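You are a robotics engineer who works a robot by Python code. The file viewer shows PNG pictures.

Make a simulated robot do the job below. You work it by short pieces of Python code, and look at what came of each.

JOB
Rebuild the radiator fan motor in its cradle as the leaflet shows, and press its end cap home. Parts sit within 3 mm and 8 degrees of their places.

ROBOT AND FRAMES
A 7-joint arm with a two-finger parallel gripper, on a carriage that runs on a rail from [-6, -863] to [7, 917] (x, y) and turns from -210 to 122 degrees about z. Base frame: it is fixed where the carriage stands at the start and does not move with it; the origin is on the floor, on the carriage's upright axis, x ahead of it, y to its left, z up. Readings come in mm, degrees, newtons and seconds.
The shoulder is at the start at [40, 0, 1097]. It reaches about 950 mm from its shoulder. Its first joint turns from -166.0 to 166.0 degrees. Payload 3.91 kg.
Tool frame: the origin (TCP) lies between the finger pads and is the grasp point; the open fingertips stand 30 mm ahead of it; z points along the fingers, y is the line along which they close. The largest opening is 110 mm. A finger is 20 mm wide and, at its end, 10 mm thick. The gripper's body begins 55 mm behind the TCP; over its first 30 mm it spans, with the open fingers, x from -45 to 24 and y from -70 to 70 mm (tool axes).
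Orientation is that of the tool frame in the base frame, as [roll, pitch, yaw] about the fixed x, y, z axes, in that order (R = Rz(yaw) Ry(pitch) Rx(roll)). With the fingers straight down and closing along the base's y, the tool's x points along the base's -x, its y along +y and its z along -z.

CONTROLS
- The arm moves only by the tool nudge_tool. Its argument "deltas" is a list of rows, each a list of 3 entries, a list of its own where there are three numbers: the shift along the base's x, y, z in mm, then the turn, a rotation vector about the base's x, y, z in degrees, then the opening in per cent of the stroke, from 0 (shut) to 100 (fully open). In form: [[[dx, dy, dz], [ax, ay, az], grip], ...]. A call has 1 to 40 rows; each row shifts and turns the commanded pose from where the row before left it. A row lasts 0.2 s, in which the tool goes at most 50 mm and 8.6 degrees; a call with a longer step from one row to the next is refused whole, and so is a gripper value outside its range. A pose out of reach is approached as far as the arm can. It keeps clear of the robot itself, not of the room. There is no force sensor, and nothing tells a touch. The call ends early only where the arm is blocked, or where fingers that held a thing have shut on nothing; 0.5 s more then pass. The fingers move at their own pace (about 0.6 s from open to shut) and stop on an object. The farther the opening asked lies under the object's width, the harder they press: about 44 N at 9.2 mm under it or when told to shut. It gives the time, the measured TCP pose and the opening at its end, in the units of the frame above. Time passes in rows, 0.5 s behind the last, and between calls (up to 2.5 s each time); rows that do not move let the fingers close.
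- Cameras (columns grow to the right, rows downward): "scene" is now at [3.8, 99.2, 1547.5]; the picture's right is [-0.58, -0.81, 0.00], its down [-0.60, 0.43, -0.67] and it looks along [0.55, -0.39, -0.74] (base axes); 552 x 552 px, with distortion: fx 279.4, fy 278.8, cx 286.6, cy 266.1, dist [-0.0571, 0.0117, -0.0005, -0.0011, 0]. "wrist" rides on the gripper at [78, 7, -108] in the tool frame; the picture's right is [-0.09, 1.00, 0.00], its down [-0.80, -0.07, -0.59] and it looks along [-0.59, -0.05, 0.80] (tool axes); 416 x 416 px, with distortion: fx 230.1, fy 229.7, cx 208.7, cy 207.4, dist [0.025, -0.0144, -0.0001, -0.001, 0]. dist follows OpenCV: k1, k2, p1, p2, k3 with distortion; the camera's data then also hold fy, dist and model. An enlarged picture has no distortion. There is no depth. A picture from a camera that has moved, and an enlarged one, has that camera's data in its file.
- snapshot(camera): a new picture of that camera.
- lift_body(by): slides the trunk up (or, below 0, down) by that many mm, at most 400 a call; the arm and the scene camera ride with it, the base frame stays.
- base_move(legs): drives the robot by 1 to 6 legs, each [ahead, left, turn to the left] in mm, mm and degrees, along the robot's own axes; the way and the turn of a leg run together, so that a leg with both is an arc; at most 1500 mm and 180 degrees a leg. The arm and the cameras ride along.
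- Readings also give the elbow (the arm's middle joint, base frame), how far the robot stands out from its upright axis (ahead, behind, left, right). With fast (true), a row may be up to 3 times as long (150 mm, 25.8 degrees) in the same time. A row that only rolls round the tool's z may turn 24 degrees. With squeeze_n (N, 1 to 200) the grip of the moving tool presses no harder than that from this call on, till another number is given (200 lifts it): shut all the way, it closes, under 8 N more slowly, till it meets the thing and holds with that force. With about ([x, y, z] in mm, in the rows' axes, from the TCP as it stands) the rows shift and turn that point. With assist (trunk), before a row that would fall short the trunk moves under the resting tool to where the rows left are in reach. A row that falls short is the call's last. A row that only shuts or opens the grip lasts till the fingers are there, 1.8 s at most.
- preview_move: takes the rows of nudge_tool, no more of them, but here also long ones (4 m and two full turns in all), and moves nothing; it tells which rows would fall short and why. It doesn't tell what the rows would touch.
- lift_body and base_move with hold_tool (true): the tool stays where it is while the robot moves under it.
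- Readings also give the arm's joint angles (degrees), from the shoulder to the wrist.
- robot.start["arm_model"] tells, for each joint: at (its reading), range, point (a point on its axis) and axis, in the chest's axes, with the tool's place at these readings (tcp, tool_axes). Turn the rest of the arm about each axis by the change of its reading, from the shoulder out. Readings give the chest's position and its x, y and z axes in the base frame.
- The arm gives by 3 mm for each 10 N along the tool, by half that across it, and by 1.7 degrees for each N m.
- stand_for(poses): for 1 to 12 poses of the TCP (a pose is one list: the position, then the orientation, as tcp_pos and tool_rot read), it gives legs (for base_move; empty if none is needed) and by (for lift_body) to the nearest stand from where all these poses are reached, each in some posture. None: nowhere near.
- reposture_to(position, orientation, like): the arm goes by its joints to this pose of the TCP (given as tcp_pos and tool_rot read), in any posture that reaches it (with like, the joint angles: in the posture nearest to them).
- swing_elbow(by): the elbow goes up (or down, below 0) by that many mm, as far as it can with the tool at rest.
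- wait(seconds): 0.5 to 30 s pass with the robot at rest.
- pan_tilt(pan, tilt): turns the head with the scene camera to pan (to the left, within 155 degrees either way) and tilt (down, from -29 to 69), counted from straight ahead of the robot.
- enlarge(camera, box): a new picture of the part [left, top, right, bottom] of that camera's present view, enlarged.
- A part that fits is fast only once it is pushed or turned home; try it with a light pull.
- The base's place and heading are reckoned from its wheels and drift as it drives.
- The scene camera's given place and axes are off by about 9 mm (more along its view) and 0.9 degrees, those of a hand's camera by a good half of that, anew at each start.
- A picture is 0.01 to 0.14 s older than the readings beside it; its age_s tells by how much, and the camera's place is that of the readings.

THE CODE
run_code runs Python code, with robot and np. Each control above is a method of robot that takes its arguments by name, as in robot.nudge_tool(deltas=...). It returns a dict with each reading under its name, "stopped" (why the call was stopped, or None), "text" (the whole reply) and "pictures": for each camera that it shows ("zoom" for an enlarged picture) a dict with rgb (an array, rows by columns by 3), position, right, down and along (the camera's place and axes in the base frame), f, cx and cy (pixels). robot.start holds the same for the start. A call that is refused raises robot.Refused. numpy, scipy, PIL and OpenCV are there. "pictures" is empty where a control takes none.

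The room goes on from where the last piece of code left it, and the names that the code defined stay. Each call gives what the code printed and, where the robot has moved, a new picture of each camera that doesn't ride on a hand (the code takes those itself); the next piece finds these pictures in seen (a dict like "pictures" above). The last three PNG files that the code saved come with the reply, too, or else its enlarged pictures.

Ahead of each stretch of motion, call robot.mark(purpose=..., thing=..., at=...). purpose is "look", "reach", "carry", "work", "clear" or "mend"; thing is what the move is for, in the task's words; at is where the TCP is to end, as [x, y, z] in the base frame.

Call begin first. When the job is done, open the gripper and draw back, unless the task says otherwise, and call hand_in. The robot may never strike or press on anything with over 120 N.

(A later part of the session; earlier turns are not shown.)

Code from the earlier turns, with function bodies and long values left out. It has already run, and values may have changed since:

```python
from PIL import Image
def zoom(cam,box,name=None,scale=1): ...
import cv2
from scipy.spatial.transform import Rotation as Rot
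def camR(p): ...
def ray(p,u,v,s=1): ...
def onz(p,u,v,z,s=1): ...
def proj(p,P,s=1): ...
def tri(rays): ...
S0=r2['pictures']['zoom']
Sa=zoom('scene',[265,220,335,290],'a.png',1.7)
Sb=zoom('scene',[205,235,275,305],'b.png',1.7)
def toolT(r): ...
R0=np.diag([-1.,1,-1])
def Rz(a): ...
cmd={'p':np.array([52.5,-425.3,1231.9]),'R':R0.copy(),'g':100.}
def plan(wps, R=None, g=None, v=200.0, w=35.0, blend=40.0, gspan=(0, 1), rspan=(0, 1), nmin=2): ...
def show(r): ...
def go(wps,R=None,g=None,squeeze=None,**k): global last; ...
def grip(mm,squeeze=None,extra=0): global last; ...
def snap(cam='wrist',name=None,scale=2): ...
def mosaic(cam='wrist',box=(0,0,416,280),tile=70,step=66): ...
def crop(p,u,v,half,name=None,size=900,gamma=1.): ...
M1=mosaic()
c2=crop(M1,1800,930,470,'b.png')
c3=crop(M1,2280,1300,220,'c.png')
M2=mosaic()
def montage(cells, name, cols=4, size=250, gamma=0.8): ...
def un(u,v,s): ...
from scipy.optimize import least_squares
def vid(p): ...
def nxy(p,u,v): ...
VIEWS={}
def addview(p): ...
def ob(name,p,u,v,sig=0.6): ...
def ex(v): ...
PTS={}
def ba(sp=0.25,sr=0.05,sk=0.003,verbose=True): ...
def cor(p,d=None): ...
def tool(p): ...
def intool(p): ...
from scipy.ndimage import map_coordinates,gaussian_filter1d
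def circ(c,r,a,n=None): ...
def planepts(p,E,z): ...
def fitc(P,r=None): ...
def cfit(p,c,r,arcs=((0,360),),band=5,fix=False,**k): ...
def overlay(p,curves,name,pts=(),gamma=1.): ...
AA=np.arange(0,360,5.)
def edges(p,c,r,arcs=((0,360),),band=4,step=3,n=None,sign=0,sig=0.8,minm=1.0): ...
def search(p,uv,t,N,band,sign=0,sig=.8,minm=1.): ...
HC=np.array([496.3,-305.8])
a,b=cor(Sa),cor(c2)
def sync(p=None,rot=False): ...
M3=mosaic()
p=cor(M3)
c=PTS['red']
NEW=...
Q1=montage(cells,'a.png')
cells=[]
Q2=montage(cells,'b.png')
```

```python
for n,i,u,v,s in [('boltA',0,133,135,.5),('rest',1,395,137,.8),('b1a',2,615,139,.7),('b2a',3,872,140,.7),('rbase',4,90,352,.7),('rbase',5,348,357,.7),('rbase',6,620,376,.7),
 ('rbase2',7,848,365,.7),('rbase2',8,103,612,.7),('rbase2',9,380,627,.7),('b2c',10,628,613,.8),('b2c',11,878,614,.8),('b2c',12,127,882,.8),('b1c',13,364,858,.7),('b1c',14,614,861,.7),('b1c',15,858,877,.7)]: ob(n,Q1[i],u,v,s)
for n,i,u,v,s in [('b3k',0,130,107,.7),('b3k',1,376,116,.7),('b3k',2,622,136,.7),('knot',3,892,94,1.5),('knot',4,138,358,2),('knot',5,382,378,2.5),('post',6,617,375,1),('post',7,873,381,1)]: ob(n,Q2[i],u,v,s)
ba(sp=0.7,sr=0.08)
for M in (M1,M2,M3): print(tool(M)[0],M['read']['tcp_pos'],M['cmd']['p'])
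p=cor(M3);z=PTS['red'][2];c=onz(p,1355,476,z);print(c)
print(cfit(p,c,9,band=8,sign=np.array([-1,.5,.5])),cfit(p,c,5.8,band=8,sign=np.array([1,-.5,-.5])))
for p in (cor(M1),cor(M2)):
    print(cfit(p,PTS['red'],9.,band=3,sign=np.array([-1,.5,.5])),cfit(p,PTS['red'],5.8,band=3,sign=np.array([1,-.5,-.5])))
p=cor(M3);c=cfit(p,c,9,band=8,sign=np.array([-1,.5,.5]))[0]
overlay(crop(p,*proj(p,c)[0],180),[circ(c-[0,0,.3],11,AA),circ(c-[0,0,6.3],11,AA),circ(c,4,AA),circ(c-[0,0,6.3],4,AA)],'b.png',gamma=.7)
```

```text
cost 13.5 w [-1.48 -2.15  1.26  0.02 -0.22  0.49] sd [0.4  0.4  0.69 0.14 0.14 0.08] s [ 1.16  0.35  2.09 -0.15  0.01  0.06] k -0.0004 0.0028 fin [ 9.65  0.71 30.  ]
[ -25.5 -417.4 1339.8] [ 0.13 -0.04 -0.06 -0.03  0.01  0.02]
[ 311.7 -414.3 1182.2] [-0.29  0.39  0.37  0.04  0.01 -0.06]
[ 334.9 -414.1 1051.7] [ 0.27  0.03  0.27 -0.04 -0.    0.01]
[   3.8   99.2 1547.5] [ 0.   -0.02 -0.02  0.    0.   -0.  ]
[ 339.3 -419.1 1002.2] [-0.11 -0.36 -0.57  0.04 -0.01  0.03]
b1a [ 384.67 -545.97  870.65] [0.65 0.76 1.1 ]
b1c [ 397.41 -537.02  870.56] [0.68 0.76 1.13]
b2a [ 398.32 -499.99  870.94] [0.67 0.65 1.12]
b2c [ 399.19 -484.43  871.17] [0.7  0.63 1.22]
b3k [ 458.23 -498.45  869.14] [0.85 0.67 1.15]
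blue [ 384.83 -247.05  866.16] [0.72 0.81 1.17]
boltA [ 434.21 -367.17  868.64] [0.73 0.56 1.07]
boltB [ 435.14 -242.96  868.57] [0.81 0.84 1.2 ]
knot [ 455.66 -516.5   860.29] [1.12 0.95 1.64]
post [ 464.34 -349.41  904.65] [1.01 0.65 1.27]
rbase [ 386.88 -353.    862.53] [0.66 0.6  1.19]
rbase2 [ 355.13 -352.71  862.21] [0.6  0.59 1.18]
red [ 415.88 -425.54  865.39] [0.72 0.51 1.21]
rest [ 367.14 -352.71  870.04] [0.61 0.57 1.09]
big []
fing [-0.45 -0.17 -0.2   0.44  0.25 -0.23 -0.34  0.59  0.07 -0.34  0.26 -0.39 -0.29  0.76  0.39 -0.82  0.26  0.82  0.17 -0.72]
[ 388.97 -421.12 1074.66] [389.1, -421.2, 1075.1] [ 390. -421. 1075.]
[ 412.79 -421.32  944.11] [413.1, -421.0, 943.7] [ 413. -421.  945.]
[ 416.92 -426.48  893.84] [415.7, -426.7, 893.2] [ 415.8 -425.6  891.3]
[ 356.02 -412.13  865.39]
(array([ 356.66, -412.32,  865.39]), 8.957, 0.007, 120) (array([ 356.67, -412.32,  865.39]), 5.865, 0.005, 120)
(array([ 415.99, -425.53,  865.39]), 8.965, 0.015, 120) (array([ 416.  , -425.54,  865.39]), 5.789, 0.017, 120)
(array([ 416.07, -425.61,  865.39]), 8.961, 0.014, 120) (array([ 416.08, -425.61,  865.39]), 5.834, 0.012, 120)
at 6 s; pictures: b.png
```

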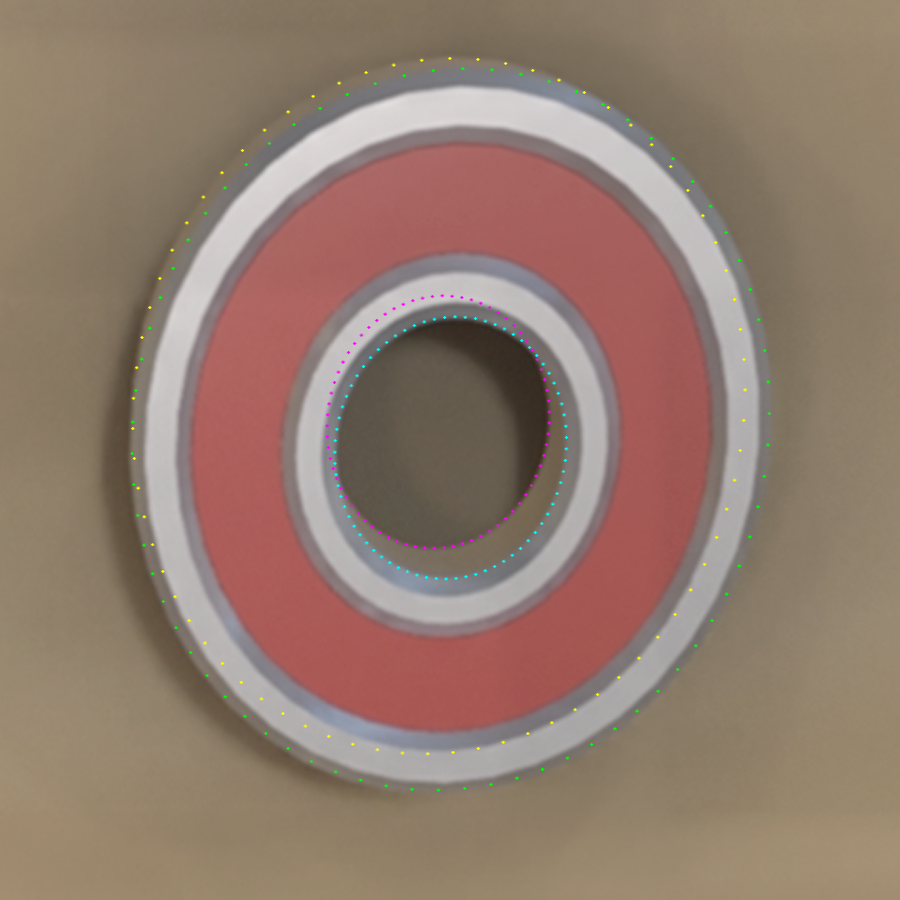

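```python
ZT=858.8
sync(M3)
robot.mark(purpose='reach',thing='red bearing',at=[356.7,-412.3,891.9])
r=go([[405,-423,904],[356.7,-412.3,908],[356.7,-412.3,891.9]],v=100)
M4=mosaic();sync(M4)
Image.fromarray(M4['rgb']).resize((1238,836),Image.LANCZOS).save('a.png')
p=cor(M4);c=np.array([356.66,-412.32,865.39])
overlay(crop(p,*proj(p,c)[0],260),[circ(c,11,AA),circ(c-[0,0,7],10.5,AA)],'b.png',gamma=.7)
c,rr,_,_=cfit(p,c,9,band=14,sign=np.array([-1,.5,.5]));print(c,rr)
P,R=tool(M4);print('in tool',R0@R.T@(c-P))
```

```text
tool [ 416.92 -426.48  893.84] err [-0.08 -0.24 -0.56] roterr [ 0.04  0.14 -0.07]
t 8.1 stopped None tcp [ 356.8 -410.2  891.8] cmd [ 356.7 -412.3  891.9] rot [180.0, -0.1, 179.9] open 34.0 q [30.2, 44.1, -29.4, 103.2, 31.0, 41.0, -76.5] chest [0.1, -0.5, 1096.5]
tool [ 356.91 -410.5   891.45] err [ 0.21  1.8  -0.45] roterr [-0.07  0.26  0.02]
[ 355.59 -412.64  865.39] 8.931
in tool [ -1.2   -2.1  -26.07]
at 8 s; pictures: scene, a.png, b.png
```

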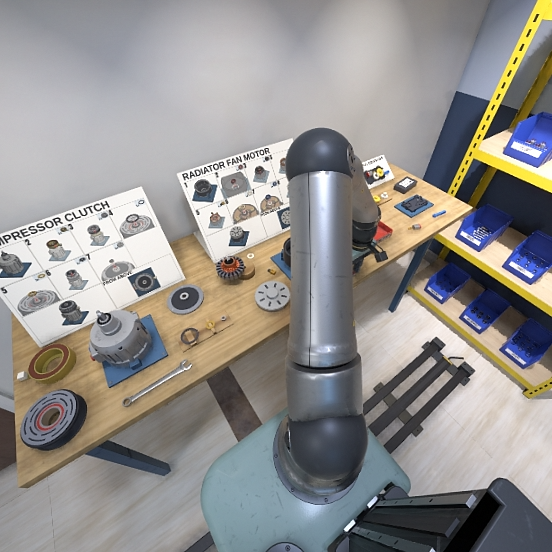

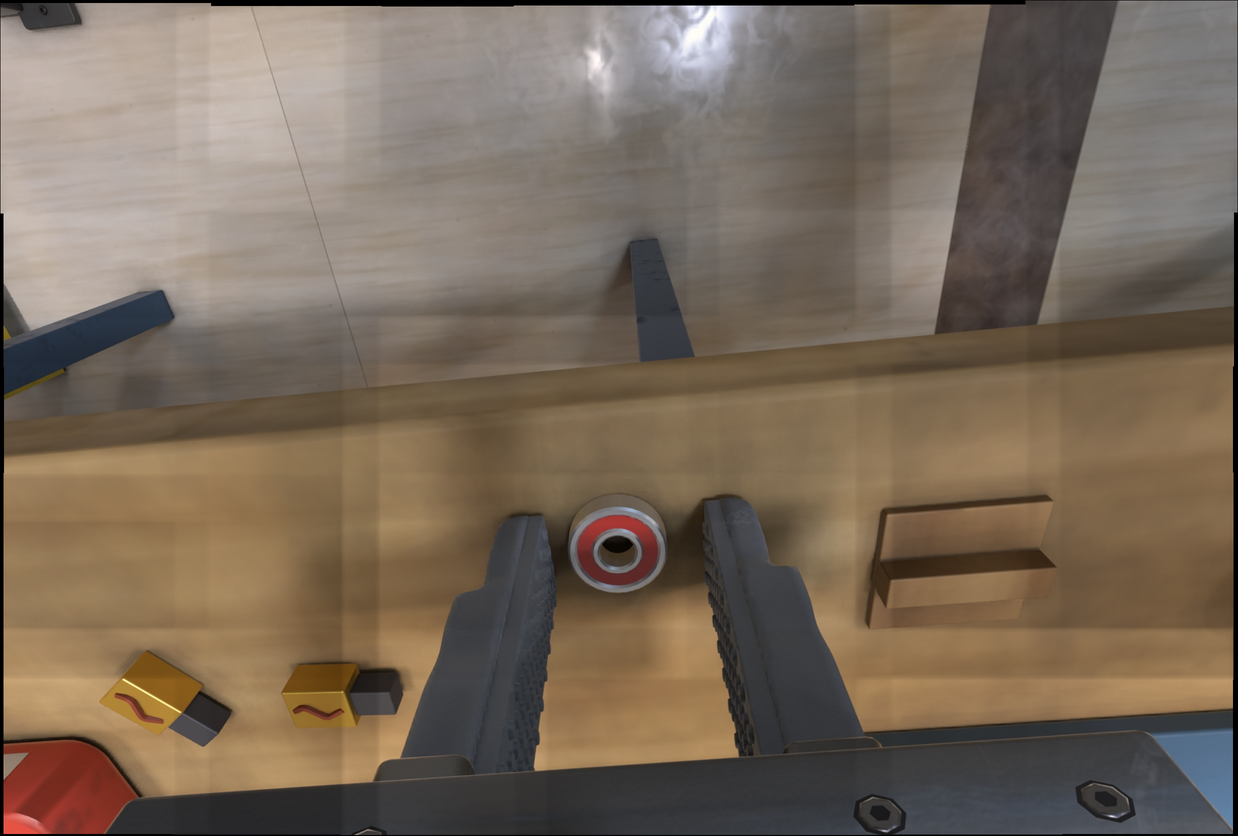

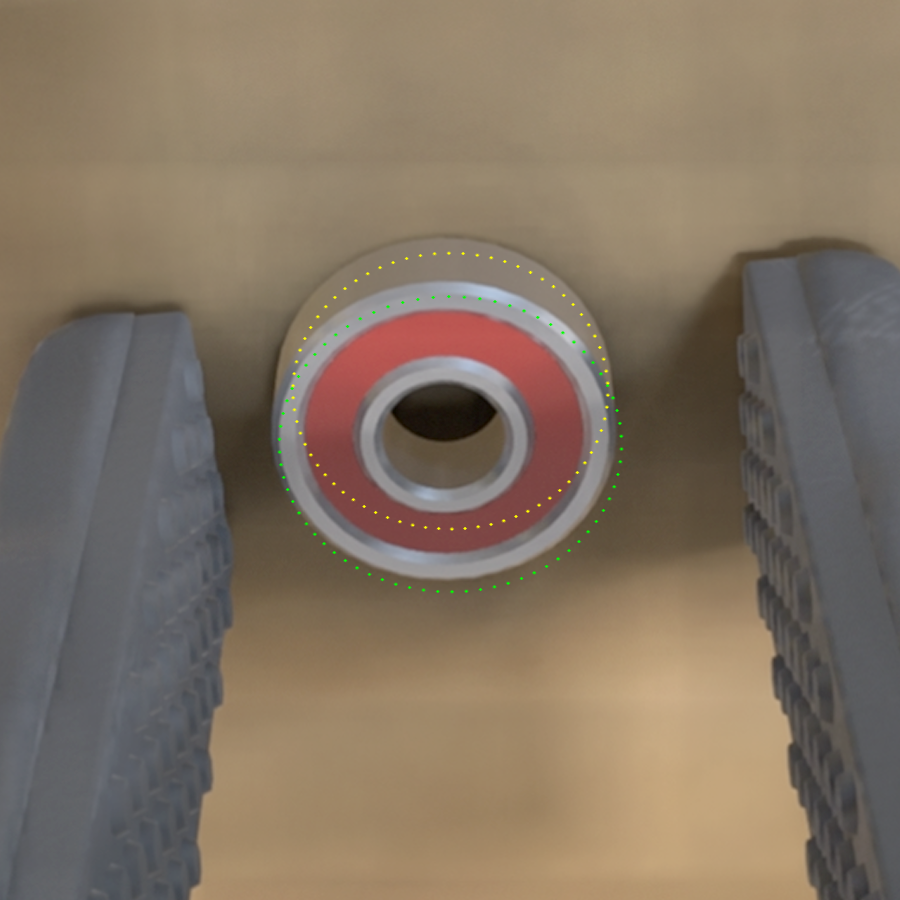

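```python
r=grip(0,squeeze=20)
M5=mosaic();sync(M5)
p=intool(M5);c=np.array([-1.2,0,-26.3])
c,rr,_,_=cfit(p,c,9,band=14,sign=np.array([-1,.5,.5]));print(c,rr)
overlay(crop(p,*proj(p,c)[0],260),[circ(c,11,AA),circ(c-[0,0,6.3],11,AA)],'b.png',gamma=.7)
def shift(A,B,u,v,h=60):
    a=cv2.cvtColor(A['rgb'][v-h:v+h,u-h:u+h],cv2.COLOR_RGB2GRAY).astype(np.float32);b=cv2.cvtColor(B['rgb'][v-h-40:v+h+40,u-h-40:u+h+40],cv2.COLOR_RGB2GRAY).astype(np.float32)
    m=cv2.matchTemplate(b,a,cv2.TM_CCOEFF_NORMED);_,mx,_,(x,y)=cv2.minMaxLoc(m)
    sub=lambda a,b,c:0.5*(a-c)/(a-2*b+c)
    return np.array([x-40+sub(*m[y,x-1:x+2]),y-40+sub(*m[y-1:y+2,x]),mx])
for uv in [(640,1400),(300,1390),(1780,1160),(1290,500),(320,600)]: print(shift(M4,M5,*uv))
```

```text
t 9.1 stopped None tcp [ 356.9 -410.1  891.6] cmd [ 356.91 -410.5   891.45] rot [180.0, -0.1, 179.9] open 20.6 q [30.2, 44.1, -29.4, 103.2, 31.0, 41.0, -76.5] chest [0.2, -0.5, 1096.5]
tool [ 357.1  -410.38  891.25] err [ 0.19  0.12 -0.21] roterr [-0.06  0.27  0.03]
[ -0.67  -0.06 -26.3 ] 8.994
[-4.08  3.42  0.99]
[-3.89  3.84  0.98]
[-2.72  3.33  1.  ]
[-0.77  0.91  1.  ]
[-0.82  0.89  1.  ]
at 9 s; pictures: scene, b.png
```

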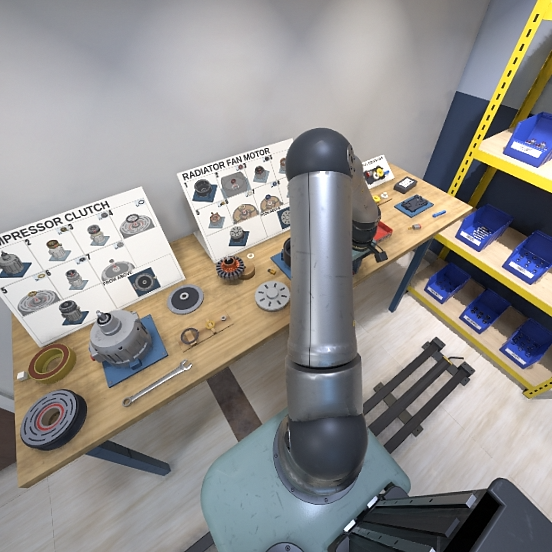

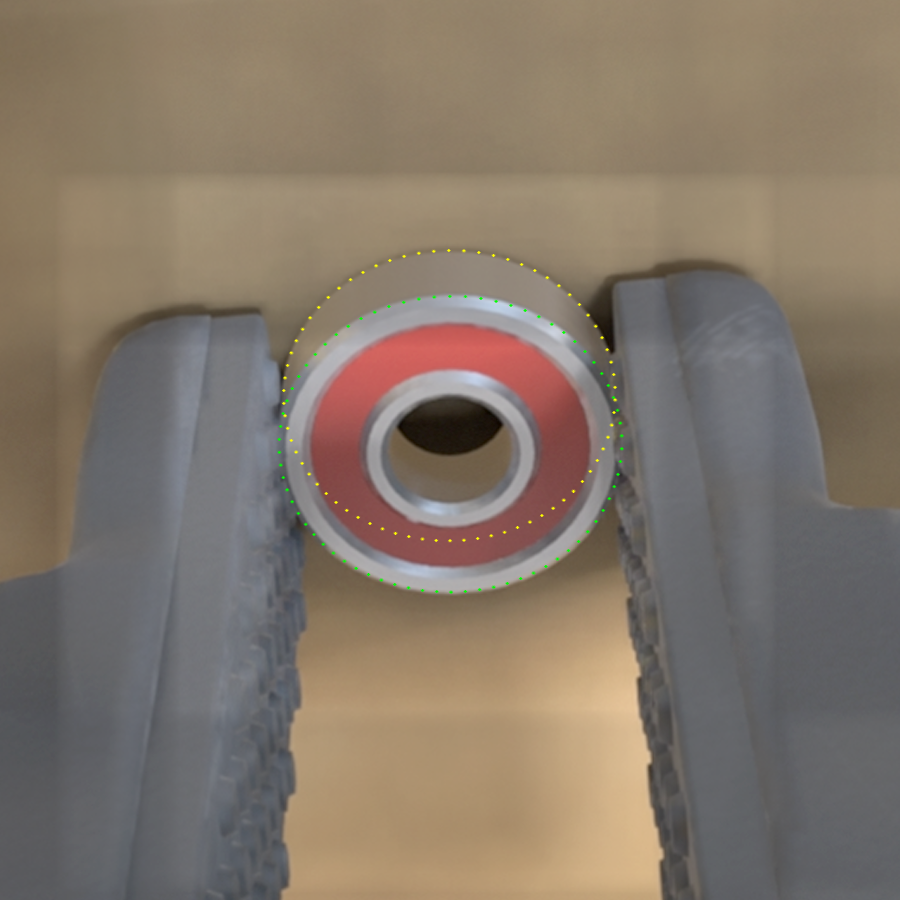

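```python
robot.mark(purpose='carry',thing='red bearing',at=[497,-305.5,920.5])
r=go([[357,-410.4,935],[400,-378,1005],[497,-305.4,1005],[497,-305.4,944]],v=170,blend=35)
M6=mosaic();sync(M6)
Image.fromarray(M6['rgb']).resize((1238,836),Image.LANCZOS).save('a.png')
p=intool(M6);c,rr,_,_=cfit(p,c,9,band=14,sign=np.array([-1,.5,.5]));print(c,rr)
p=cor(M6);overlay(crop(p,*proj(p,[*HC,900])[0],260),[circ([*HC,890.5],16,AA),circ([*HC,890.5],12.5,AA)],'b.png',gamma=.7)
```

```text
t 11.9 stopped None tcp [ 496.8 -305.8  945.6] cmd [ 497.  -305.4  944. ] rot [180.0, -0.1, 179.9] open 20.6 q [11.6, 42.2, -31.3, 95.9, 26.9, 49.8, -53.9] chest [0.2, -0.5, 1096.5]
tool [ 495.53 -305.8   944.65] err [-1.47 -0.4   0.65] roterr [-0.11  0.19 -0.07]
[ -0.64  -0.07 -26.3 ] 9.003
at 12 s; pictures: scene, a.png, b.png
```

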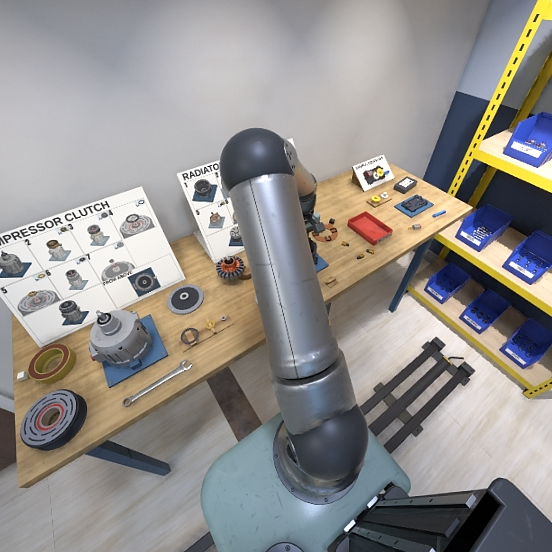

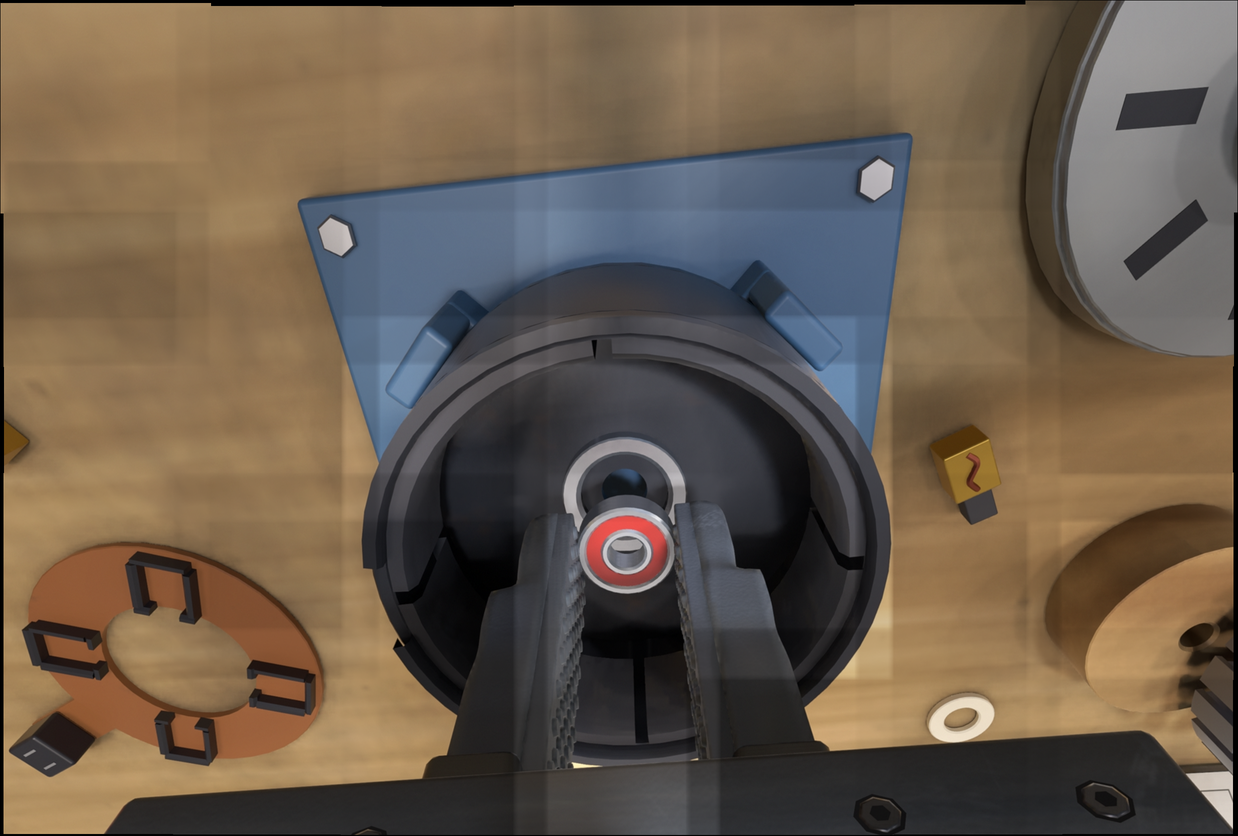

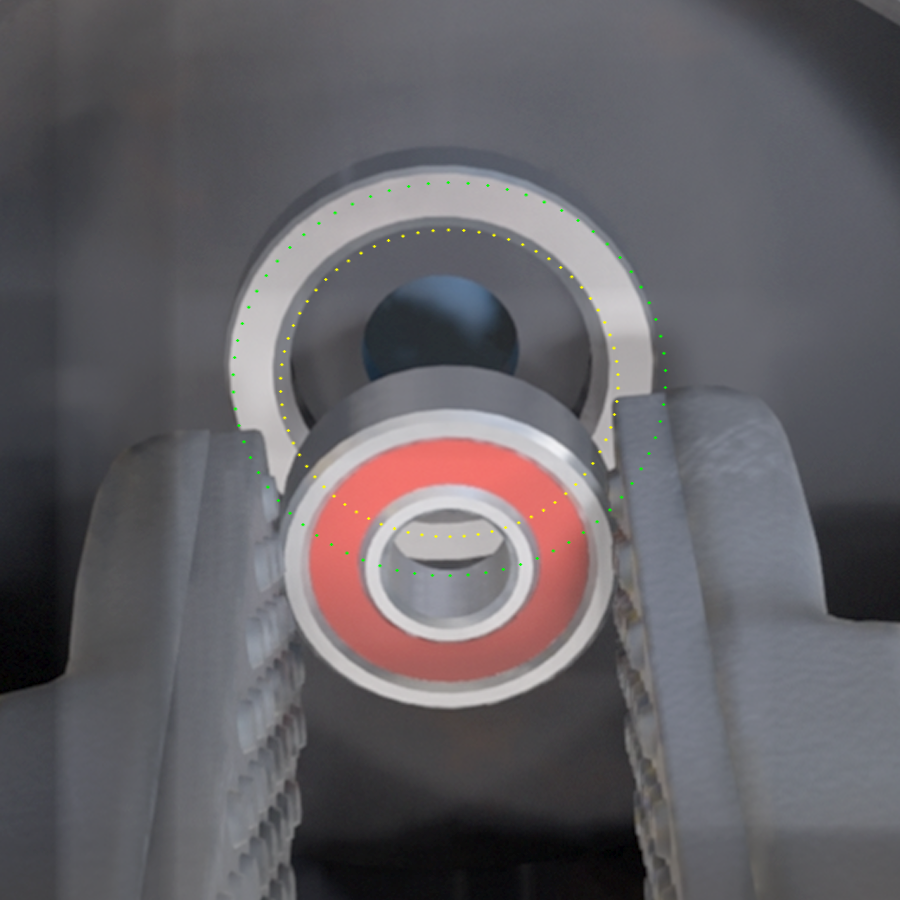

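```python
p=cor(M6)
NEW.update(n1=onz(p,725,1137,934),gL=onz(p,1728,1140,930),gR=onz(p,792,1210,930),wash=onz(p,1921,1436,861),b4c=onz(p,1911,1006,871),hole=onz(p,2398,1272,888),conn=onz(p,101,1553,876))
cells=[(M6,*proj(p,PTS[n])[0],55,n) for n in ('boltA','boltB')]
for n,k in (('n1',1),('gL',1),('gR',1),('wash',2)):
    for M,h in((Sb if n=='wash' else Sa,16),(M1,25),(M6,42)): cells.append((M,*proj(cor(M),NEW[n])[0],h*k,n))
for n in ('b4c','hole','conn'):
    for M,h in((M1,30),(M6,50)): cells.append((M,*proj(cor(M),NEW[n])[0],h,n))
Q1=montage(cells,'a.png',gamma=.6)
```

```text
at 12 s; pictures: a.png
```

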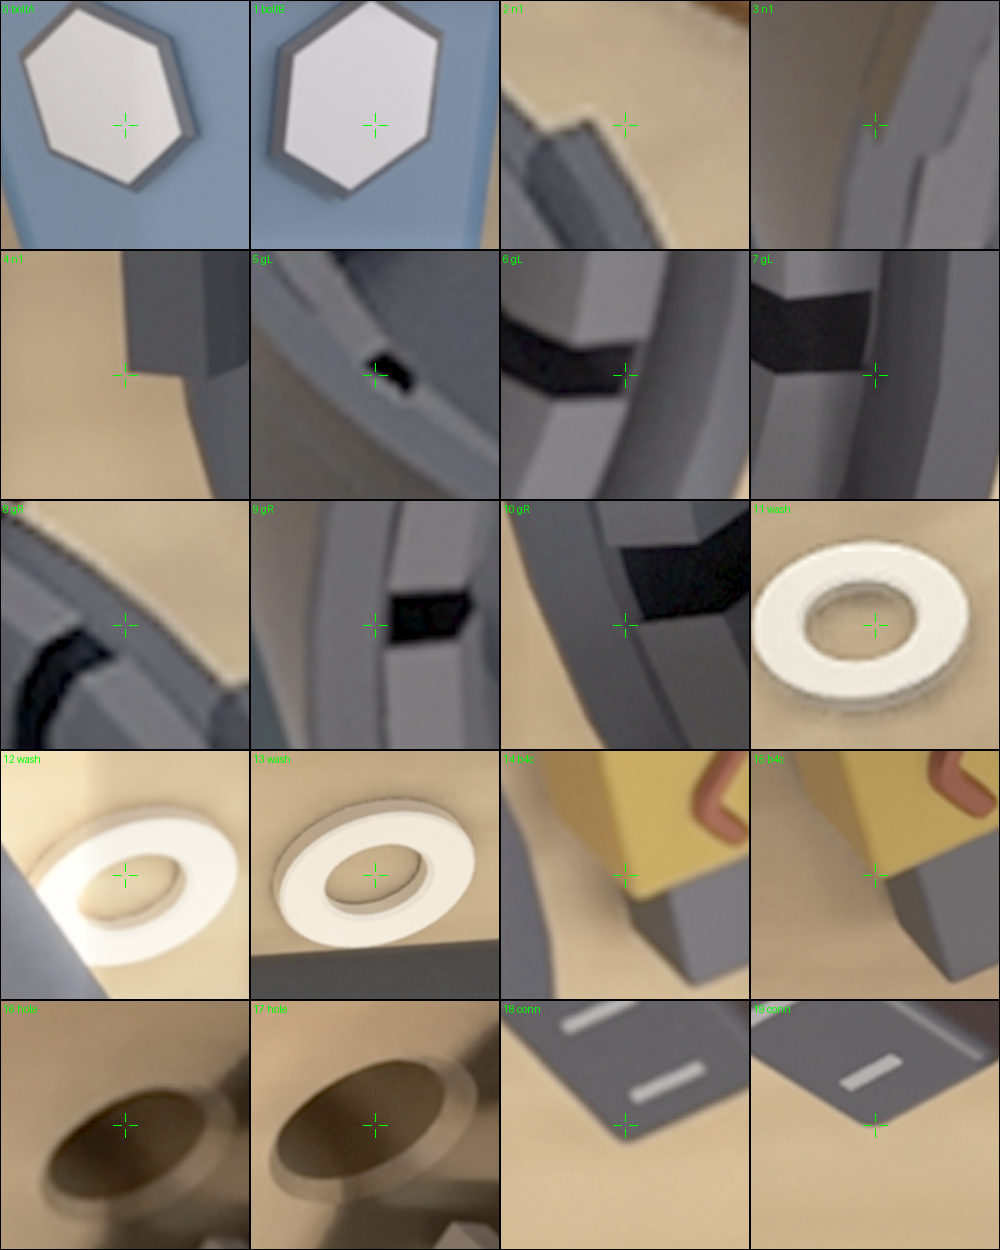

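```python
for n,i,u,v,s in [('boltA',0,104,96.5,.5),('boltB',1,361,95,.5),('n1',2,591,119,1),('n1',4,129,371,.6),('gL',6,622,395,.7),('gL',7,863,370,.6),('gL2',6,639,341,.7),('gL2',7,872,291,.6),
  ('gR',8,80,627,1),('gR',9,389,646,.8),('gR',10,645,624,1.5),('gR2',8,115,655,1),('gR2',9,390,595,.8),('gR2',10,618,549,1.5),
  ('wash',11,861,619,.6),('wash',12,131,892,.8),('wash',13,378,881,.6),('b4c',14,634,902,.7),('b4c',15,880,881,.7),('b4k',14,695,987,.7),('b4k',15,951,983,.7),
  ('hole',16,138,1154,1),('hole',17,373,1128,1),('conn',18,667,1083,.5),('conn',19,871,1072,.5)]: ob(n,Q1[i],u,v,s)
ba(sp=0.7,sr=0.08)
def cfitm(ps,c,r,arcs=None,band=5,fixr=False,tilt=False,n=None,**k):
    # one circle in several corrected pictures
    c=np.array(c,float);n=np.zeros(2) if n is None else np.array(n,float)
    for b in (band,max(2,band/2),2):
        E=[edges(p,c,r,((0,360),) if arcs is None else arcs[i],b,n=n,**k) for i,p in enumerate(ps)]
        def f(x):
            out=[];nn=ex(np.r_[x[4:6] if tilt else n,0])[:,2]
            for p,e in zip(ps,E):
                if len(e)==0: continue
                d=np.c_[(e[:,0]-p['cx'])/p['f'],(e[:,1]-p['cy'])/p['f'],np.ones(len(e))]@camR(p).T;o=np.array(p['position']);t=((x[:3]-o)@nn)/(d@nn)
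                out.append((np.linalg.norm(o+d*t[:,None]-x[:3],axis=1)-(r if fixr else x[3]))*p['f']/t)
            return np.concatenate(out)
        S=least_squares(f,np.r_[c,r,n],loss='cauchy',f_scale=.6);c=S.x[:3];r=r if fixr else S.x[3]
        if tilt: n=S.x[4:6]
    return c,round(float(r),3),n,round(float(np.median(np.abs(S.fun))),2),[len(e) for e in E]
p=cor(M6);print(tool(M6)[0])
print('boss out',cfit(p,[496,-305.5,890.5],15.7,((100,260),),band=8,sign=-1))
print('boss in',cfit(p,[496,-305.5,890.5],12.5,((70,290),),band=8,sign=1))
print('hole',cfit(p,[496,-305.5,886],6,((70,290),),band=8,sign=np.array([1,0,0])))
print('rim out',cfit(p,[496,-305.5,934],53.3,((50,140),(220,255),(285,310)),band=8,sign=1))
print('multi rim',cfitm([p,cor(M1),cor(Sa)],[496,-305.5,934],53.3,[((50,120),(240,255),(285,310)),((35,110),(285,325)),((-70,40),)],band=6,sign=1))
print('multi boss',cfitm([p,cor(M1),cor(M2),cor(Sa)],[496,-305.5,890.5],15.7,[((100,260),),((95,160),),((0,70),),((-130,60),)],band=6,sign=-1))
overlay(crop(p,*proj(p,[*HC,915])[0],560),[circ([496,-305.5,890.5],15.7,AA),circ([496,-305.5,934],53.3,AA),circ([496,-305.5,934],50.3,AA),circ([496,-305.5,930],46.5,AA)],'b.png',gamma=.55)
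```

```text
cost 17.4 w [-1.38 -2.05  1.12  0.05 -0.25  0.48] sd [0.37 0.37 0.68 0.13 0.13 0.07] s [ 3.2   1.06  1.84 -0.1  -0.07  0.16] k 0.0007 0.0026 fin [ 9.64  0.71 30.  ]
[ -25.5 -417.4 1339.8] [ 0.29 -0.   -0.08 -0.03 -0.    0.02]
[ 311.7 -414.3 1182.2] [-0.44  0.25  0.14  0.05  0.03 -0.04]
[ 334.9 -414.1 1051.7] [-0.02 -0.08  0.24 -0.04  0.01  0.01]
[   3.8   99.2 1547.5] [-0.01 -0.03 -0.02  0.   -0.   -0.  ]
[ 339.3 -419.1 1002.2] [-0.46 -0.49 -0.51  0.04 -0.01  0.04]
[ 417.9 -298.5 1052.5] [ 0.68  0.34  0.21 -0.01 -0.02 -0.02]
b1a [ 384.2 -545.8  871.1] [0.59 0.71 1.  ]
b1c [ 396.91 -536.85  871.  ] [0.61 0.71 1.02]
b2a [ 397.83 -499.94  871.34] [0.6  0.6  1.02]
b2c [ 398.7  -484.4   871.56] [0.63 0.59 1.12]
b3k [ 457.57 -498.36  869.52] [0.74 0.62 1.02]
b4c [ 517.39 -211.35  870.5 ] [1.17 1.07 1.76]
b4k [ 524.49 -205.93  870.57] [1.31 1.19 1.93]
blue [ 384.33 -247.57  866.44] [0.62 0.65 1.05]
boltA [ 433.53 -367.48  869.1 ] [0.59 0.44 0.85]
boltB [ 434.54 -243.53  868.81] [0.64 0.62 0.97]
conn [ 590.44 -529.4   877.25] [0.97 0.76 1.09]
gL [ 498.2  -256.74  929.09] [0.87 0.64 1.1 ]
gL2 [ 494.84 -256.87  929.35] [0.86 0.64 1.1 ]
gR [ 497.36 -355.1   929.3 ] [0.73 0.44 0.86]
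gR2 [ 494.28 -355.19  929.29] [0.72 0.44 0.86]
hole [ 575.13 -122.11  870.16] [10.9  12.18 12.58]
knot [ 455.   -516.36  860.71] [1.04 0.9  1.54]
n1 [ 484.76 -357.51  934.15] [2.02 1.69 3.38]
post [ 463.68 -349.7   904.85] [0.91 0.54 1.17]
rbase [ 386.36 -353.33  863.  ] [0.57 0.49 1.04]
rbase2 [ 354.7  -353.03  862.72] [0.53 0.48 1.05]
red [ 415.33 -425.66  865.76] [0.64 0.44 1.1 ]
rest [ 366.68 -353.02  870.49] [0.53 0.46 0.97]
wash [ 615.46 -187.94  861.85] [1.38 0.97 1.42]
big []
fing [-0.43 -0.23 -0.17  0.5   0.26 -0.3  -0.34  0.66  0.04 -0.38  0.23 -0.35 -0.3   0.73  0.43 -0.77  0.24  0.8   0.19 -0.69]
[ 496.25 -305.52  944.9 ]
boss out (array([ 496.01, -306.05,  890.5 ]), 15.598, 0.01, 54)
boss in (array([ 496.  , -306.06,  890.5 ]), 12.424, 0.006, 74)
hole (array([ 496.01, -306.06,  886.  ]), 5.916, 0.011, 64)
rim out (array([ 495.7, -305.5,  934. ]), 53.146, 0.033, 22)
multi rim (array([ 495.91, -306.01,  933.65]), 52.868, array([0., 0.]), 0.32, [37, 33, 37])
multi boss (array([ 495.92, -306.01,  890.82]), 15.62, array([0., 0.]), 0.17, [54, 22, 19, 64])
at 12 s; pictures: b.png
```

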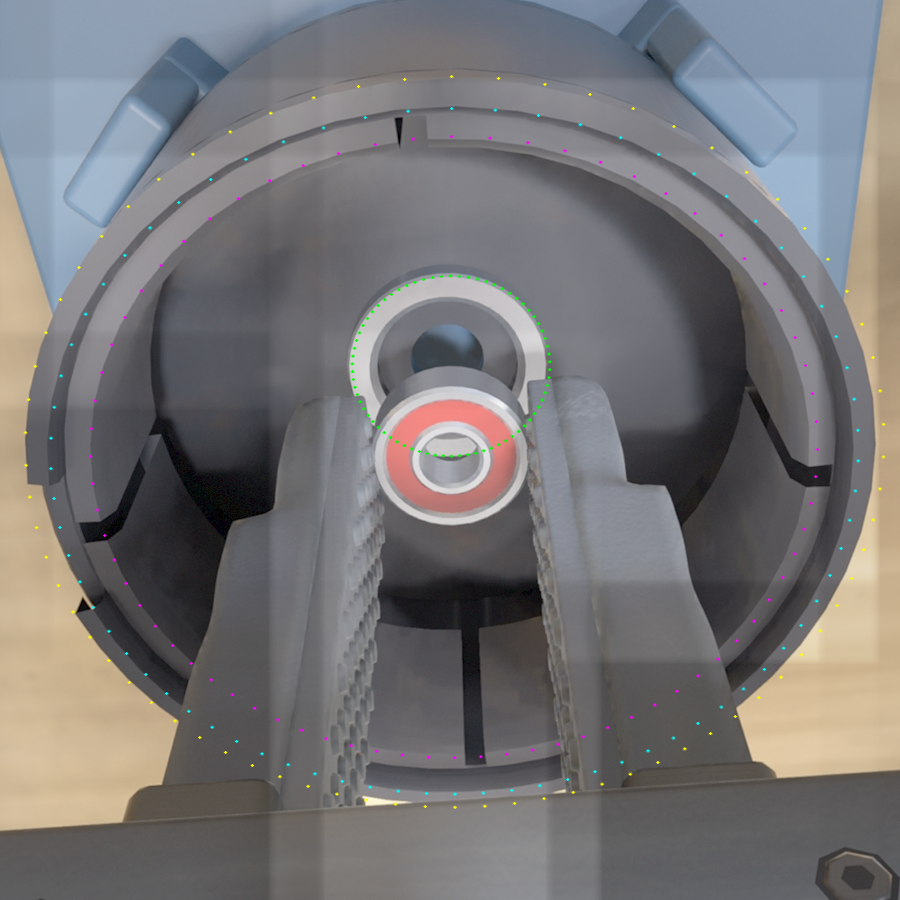

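```python
HC=np.array([495.95,-306.03]);ZT=859.2
def segpts(A,B,n,trim=.2):
    A,B=np.array(A,float),np.array(B,float);t=np.linspace(trim,1-trim,n)[:,None];return A+(B-A)*t,np.tile((B-A)/np.linalg.norm(B-A),(n,1))
def arcpts(c,r,a):
    a=np.array(a,float);return circ(c,r,a),np.c_[-np.sin(np.radians(a)),np.cos(np.radians(a)),0*a]
def search2(p,uv,t,N,band,sig=.8):
    s=np.arange(-band-3,band+3.01,0.25);pts=uv[:,None]+N[:,None]*s[None,:,None]
    I=np.stack([np.mean([map_coordinates(p['rgb'][...,k],[pts[...,1]+j*t[:,1:2],pts[...,0]+j*t[:,0:1]],order=1,output=float) for j in(-2,-1,0,1,2)],0) for k in range(3)],-1)
    return s,gaussian_filter1d(I,sig*4,axis=1,order=1)*4
def eoff(p,P,T,band,sgn=None,minm=1.5):
    uv=proj(p,P);t=proj(p,P+.2*T)-uv;t/=np.linalg.norm(t,axis=1)[:,None];N=np.c_[-t[:,1],t[:,0]]  # N: to the right of T seen from above (outward for ccw)
    s,g=search2(p,uv,t,N,band);m=np.linalg.norm(g,axis=2)
    if sgn is not None:
        sg=np.broadcast_to(sgn,(len(P),))[:,None];m=np.where(sg==0,m,g.sum(2)*sg/1.73)
    m2=m.copy();m2[:,np.abs(s)>band]=-1e9;j=m2.argmax(1);i=np.arange(len(uv));ok=(m2.max(1)>minm)&(np.abs(s[j])<band-0.1)
    A,B,C=m[i,j-1],m[i,j],m[i,j+1];off=s[j]+np.clip(0.5*(A-C)/np.minimum(A-2*B+C,-1e-9),-.5,.5)*.25
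    return uv+N*off[:,None],N,ok
def handmask(M,held=()):
    p=intool(M);o=M['read']['opening']/2;m=np.zeros(M['rgb'].shape[:2],np.uint8)
    hulls=[]
    for s in(-1,1):
        hulls.append([[x,s*(o+y),z] for x in(-11,11) for y,z in((-1,-31),(11,-31),(11,0),(-1,0))])
        hulls.append([[x,s*(o+y),z] for x in(-11,11) for y,z in((-1,-10),(17,-10),(21,50),(-1,50))])
    for H in hulls+list(held): cv2.fillConvexPoly(m,cv2.convexHull(proj(p,np.array(H,float)).astype(np.int32)),1)
    cv2.fillConvexPoly(m,np.array([[240,1585],[2310,1445],[2475,1600],[2475,1700],[160,1700]]),1)
    m[:20]=1;m[-20:]=1;m[:,:25]=1;m[:,-25:]=1;return m
p=cor(M6);MOD={}
hexs={'boltA':(0,[(24,59),(79,9),(158,47),(182,133),(130,183),(52,147)]),'boltB':(1,[(294,56),(371,0),(438,38),(428,134),(351,189),(285,152)])}
for n,(i,V) in hexs.items():
    C=np.array([onz(cor(Q1[i]),u,v,PTS[n][2]) for u,v in V]);C=C[np.argsort(np.arctan2(*(C-C.mean(0))[:,1::-1].T))]
    PT=[segpts(C[j],C[(j+1)%6],4) for j in range(6)];P=np.vstack([a for a,b in PT]);T=np.vstack([b for a,b in PT])
    E,N,ok=eoff(p,P,T,3,-1);MOD[n]=(planepts(p,E,PTS[n][2])[ok],T[ok],-1);print(n,ok.sum(),C.mean(0))
for n,ar in (('rimL',np.arange(40,125,2.5)),('rimR',np.r_[np.arange(236,256,2),np.arange(284,320,2)])):
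    P,T=arcpts([*HC,933.65],52.87,ar);E,N,ok=eoff(p,P,T,4,1);Pp=planepts(p,E,933.65);print(n,np.linalg.norm(Pp[ok,:2]-HC,axis=1));MOD[n]=(P,T,1)
def locate(M,names=None,held=(),show_=None,bands=(14,7,3,2),sr=0.08):
    k=addview(M);m=handmask(M,held);names=names or list(MOD)
    P=np.vstack([MOD[n][0] for n in names]);T=np.vstack([MOD[n][1] for n in names]);sg=np.concatenate([np.full(len(MOD[n][0]),MOD[n][2]) for n in names]);lab=np.concatenate([[n]*len(MOD[n][0]) for n in names])
    d=np.zeros(6);uv=np.round(proj(cor(M,d),P)).astype(int);vis=(uv[:,0]>=0)&(uv[:,0]<m.shape[1])&(uv[:,1]>=0)&(uv[:,1]<m.shape[0]);vis[vis]=m[uv[vis,1],uv[vis,0]]==0
    P,T,sg,lab=P[vis],T[vis],sg[vis],lab[vis]
    for b in bands:
        E,N,ok=eoff(cor(M,d),P,T,b,sg)
        def f(x):
            e=np.sum((proj(cor(M,x),P[ok])-E[ok])*N[ok],1);c=max(1,b/4);e=np.sign(e)*c*np.sqrt(np.log1p((e/c)**2))
            return np.r_[e/1.5,x[:3]/.8,x[3:]/sr]
        d=least_squares(f,d).x
    e=np.sum((proj(cor(M,d),P)-E)*N,1);VIEWS[k]['d']=d
    print('locate d',d,{str(n):(int((ok&(lab==n)).sum()),int((lab==n).sum()),round(float(np.sqrt(np.mean(e[ok&(lab==n)]**2))),2)) for n in names if (ok&(lab==n)).any()})
    return d
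sync(M6)
r=go([[496.7,-305.9,926.2]],v=40)
M7=mosaic();locate(M7);P,R=sync(M7)
p=intool(M7);c,rr,_,_=cfit(p,[-.65,0,-26.0],9,band=14,sign=np.array([-1,.5,.5]));print(c,rr,'bearing at',P+R@R0@c)
p=cor(M7);overlay(crop(p,*proj(p,[*HC,895])[0],230),[circ([*HC,890.7],15.6,AA),circ([*HC,890.7],12.4,AA)],'b.png',gamma=.7)
```

```text
boltA 24 [ 433.56 -367.47  869.1 ]
boltB 24 [ 434.57 -243.54  868.81]
rimL [52.87 52.78 52.8  52.85 52.78 52.82 52.84 52.79 52.84 52.83 52.81 52.88 52.84 52.84 52.92 52.86 52.86 52.94 52.86 52.88 52.93 52.87 52.92 52.93 52.9  52.97
 52.94 52.92 53.01 52.95 52.95]
rimR [52.9  52.9  52.84 52.85 52.93 52.86 52.83 52.87 52.89 52.84 52.8  52.82 52.87 52.8  52.79 52.84 52.83 52.79 52.81 52.87 52.8  52.83]
tool [ 496.25 -305.52  944.9 ] err [0.72 0.28 0.24] roterr [-0.13  0.17 -0.09]
t 13.1 stopped None tcp [ 497.2 -307.5  927.4] cmd [ 496.7 -305.9  926.2] rot [180.0, -0.1, 179.9] open 20.6 q [12.5, 44.0, -30.2, 95.7, 27.8, 48.1, -54.5] chest [0.2, -0.5, 1096.5]
locate d [-1.07 -0.21  0.2   0.03  0.02 -0.03] {'boltA': (24, 24, 0.29), 'boltB': (24, 24, 0.2), 'rimL': (27, 27, 0.52), 'rimR': (16, 16, 0.32)}
tool [ 497.83 -306.92  926.23] err [ 1.13 -1.02  0.03] roterr [-0.09  0.21 -0.11]
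[ -0.84  -0.06 -26.  ] 8.984 bearing at [ 496.9  -307.02  900.23]
at 13 s; pictures: scene, b.png
```

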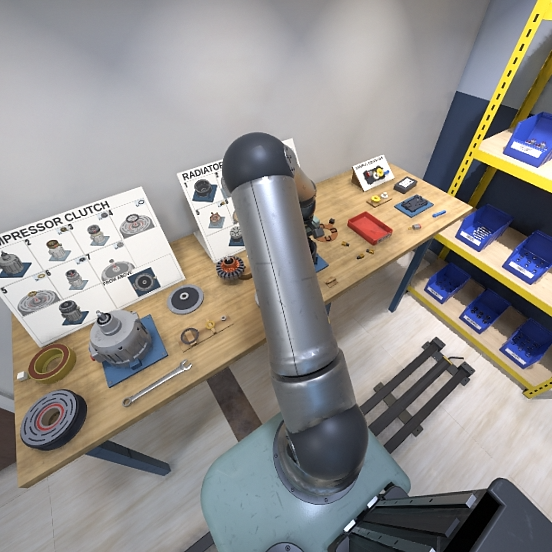

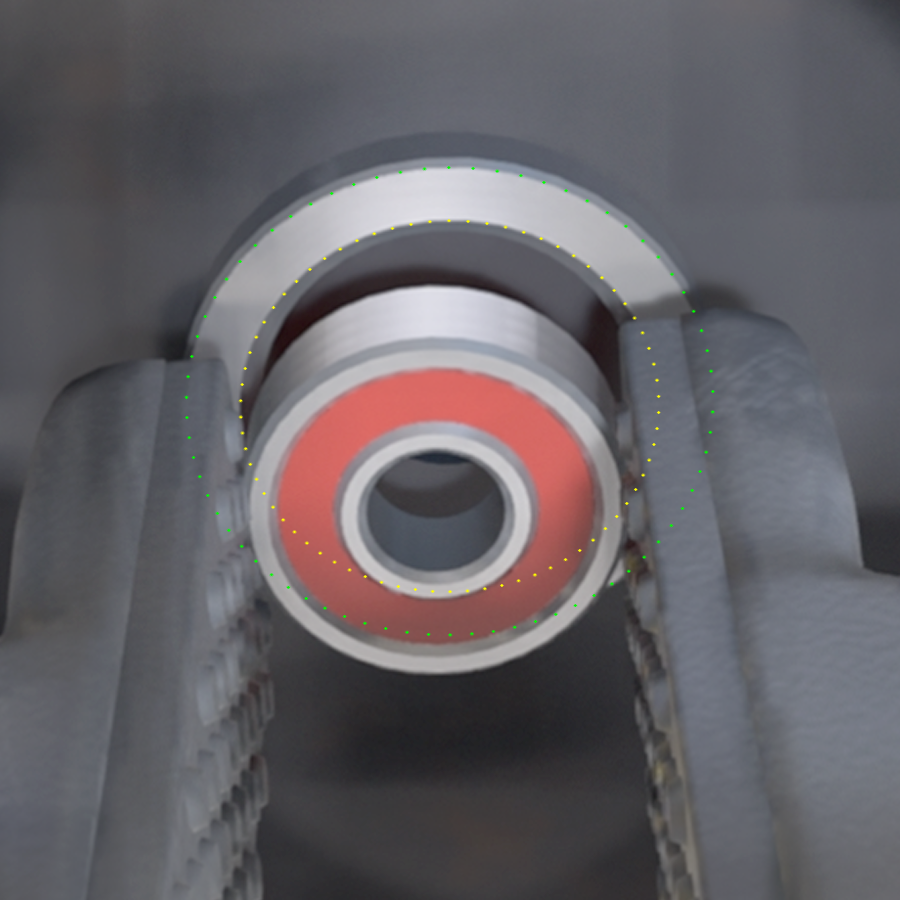

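```python
r=go([[496.9,-305.95,924.7],[496.9,-305.95,921.2]],v=10,nmin=4)
M8=mosaic();locate(M8);P,R=sync(M8)
p=intool(M8);c,rr,_,_=cfit(p,[-.65,0,-26.0],9,band=14,sign=np.array([-1,.5,.5]));print(c,rr,'bearing at',P+R@R0@c)
p=cor(M8);overlay(crop(p,*proj(p,[*HC,895])[0],230),[circ([*HC,890.7],15.6,AA),circ([*HC,890.7],12.4,AA)],'b.png',gamma=.7)
```

```text
t 14.2 stopped None tcp [ 495.  -305.7  921.2] cmd [ 496.9  -305.95  921.2 ] rot [-179.9, -0.1, 179.9] open 20.6 q [12.6, 44.2, -29.9, 96.3, 28.0, 47.3, -54.7] chest [0.1, -0.5, 1096.5]
locate d [0.49 0.75 0.87 0.02 0.03 0.  ] {'boltA': (24, 24, 0.23), 'boltB': (24, 24, 0.13), 'rimL': (23, 23, 0.59), 'rimR': (15, 15, 0.43)}
tool [ 495.91 -305.56  921.38] err [-0.99  0.39  0.18] roterr [-0.11  0.14 -0.08]
[ -0.83  -0.06 -26.  ] 8.979 bearing at [ 495.01 -305.67  895.39]
at 14 s; pictures: scene, b.png
```

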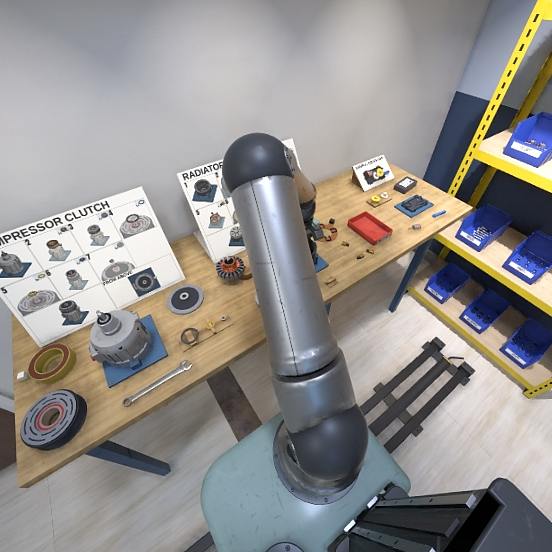

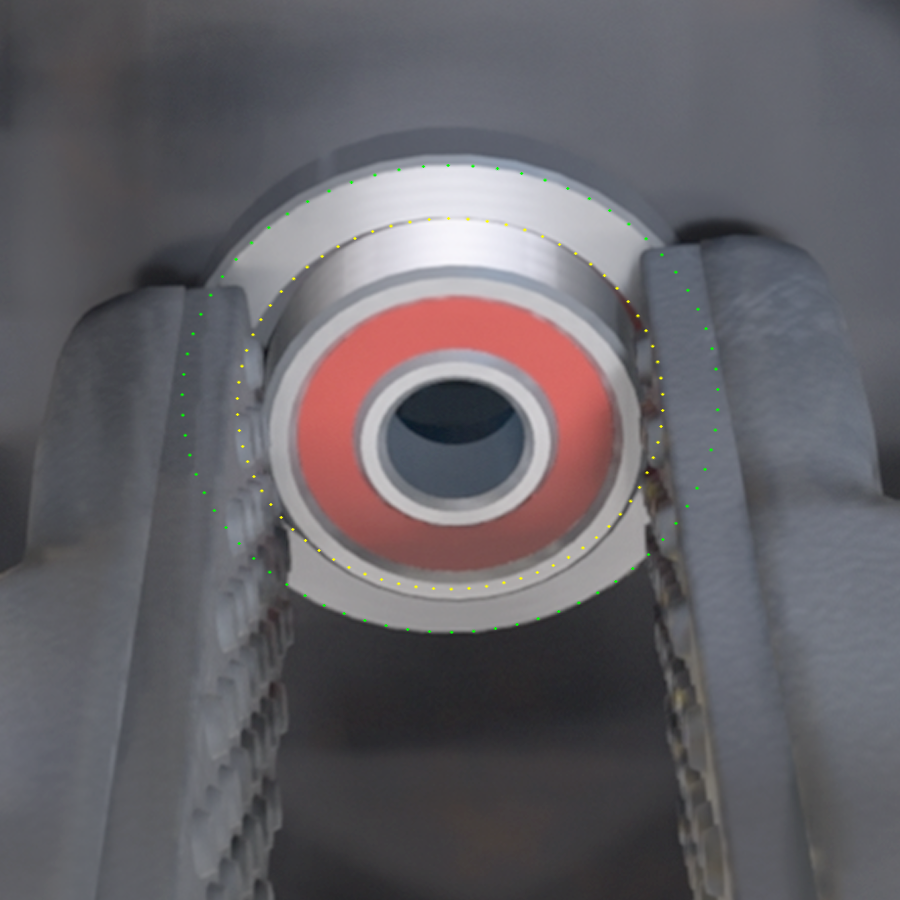

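```python
robot.mark(purpose='clear',thing='red bearing',at=[496,-305.6,921.4])
r=grip(30)
M9=mosaic();locate(M9);P,R=sync(M9)
p=cor(M9)
for z in (892,893,894): print(cfit(p,[*HC,z],9,band=14,sign=np.array([-1,.5,.5])))
overlay(crop(p,*proj(p,[*HC,895])[0],230),[circ([*HC,890.7],15.6,AA),circ([*HC,892.8],11,AA)],'b.png',gamma=.7)
```

```text
t 14.8 stopped None tcp [ 495.7 -306.5  920.6] cmd [ 495.91 -305.56  921.38] rot [-179.9, -0.1, 179.9] open 31.0 q [12.6, 44.3, -29.9, 96.3, 28.0, 47.2, -54.7] chest [0.1, -0.5, 1096.5]
locate d [0.61 0.72 0.71 0.01 0.02 0.01] {'boltA': (24, 24, 0.25), 'boltB': (24, 24, 0.12), 'rimL': (22, 22, 0.63), 'rimR': (10, 10, 0.44)}
tool [ 495.78 -305.96  920.7 ] err [-0.12 -0.4  -0.68] roterr [-0.13  0.17 -0.11]
(array([ 496.26, -305.72,  892.  ]), 8.996, 0.027, 120)
(array([ 495.67, -305.68,  893.  ]), 8.929, 0.026, 120)
(array([ 495.08, -305.63,  894.  ]), 8.862, 0.026, 120)
at 15 s; pictures: scene, b.png
```

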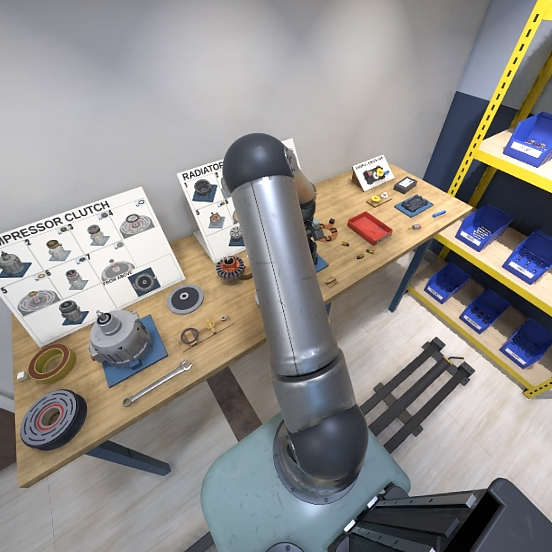

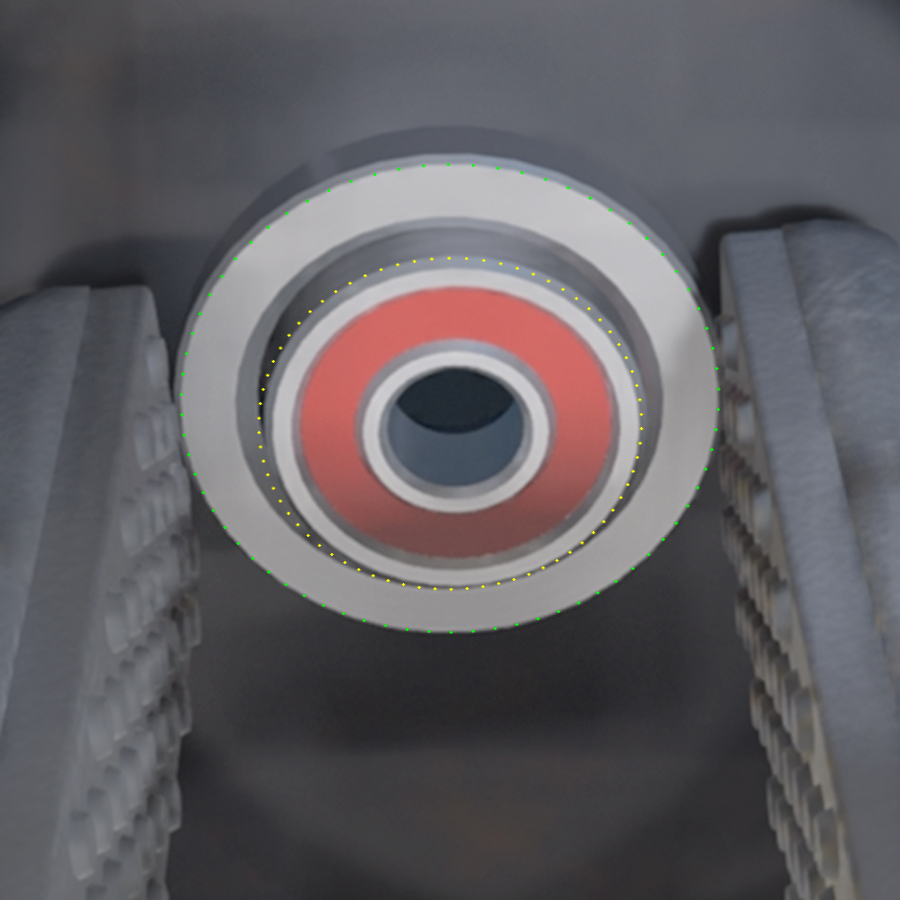

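```python
s0=cor(S0);sc=cor(robot.start['pictures']['scene'])
BL=onz(s0,36,252,ZT);BR=onz(s0,399,92,ZT);print(BL,BR)
for uv,B in (((177,174),BL),((292,139),BR)):
    o,d=ray(sc,*uv);print('top',o+d*(B[1]-o[1])/d[1])
print('edge in M1',onz(cor(c3),110,752,ZT+3),onz(cor(c3),710,717,ZT+3))
sb=cor(Sb)
print('block',tri([ray(sb,534,431,1.7),ray(cor(c3),613,368)]))
A1=crop(sb,215,260,160,'a.png',gamma=.7)
A2=crop(cor(M6),2330,1280,280,'b.png',gamma=.7)
Sd=zoom('scene',[200,235,270,305]);A3=crop(cor(Sd),255,260,160,'c.png',gamma=.7)
```

```text
[657.47 -71.69 859.2 ] [ 643.62 -488.87  859.2 ]
top [ 789.94  -71.69 1129.06]
top [ 791.27 -488.87 1124.1 ]
edge in M1 [ 653.3  -164.89  862.2 ] [654.92 -73.53 862.2 ]
block (array([ 561.57, -137.07,  885.8 ]), [0.21, 0.21])
at 15 s; pictures: a.png, b.png, c.png
```

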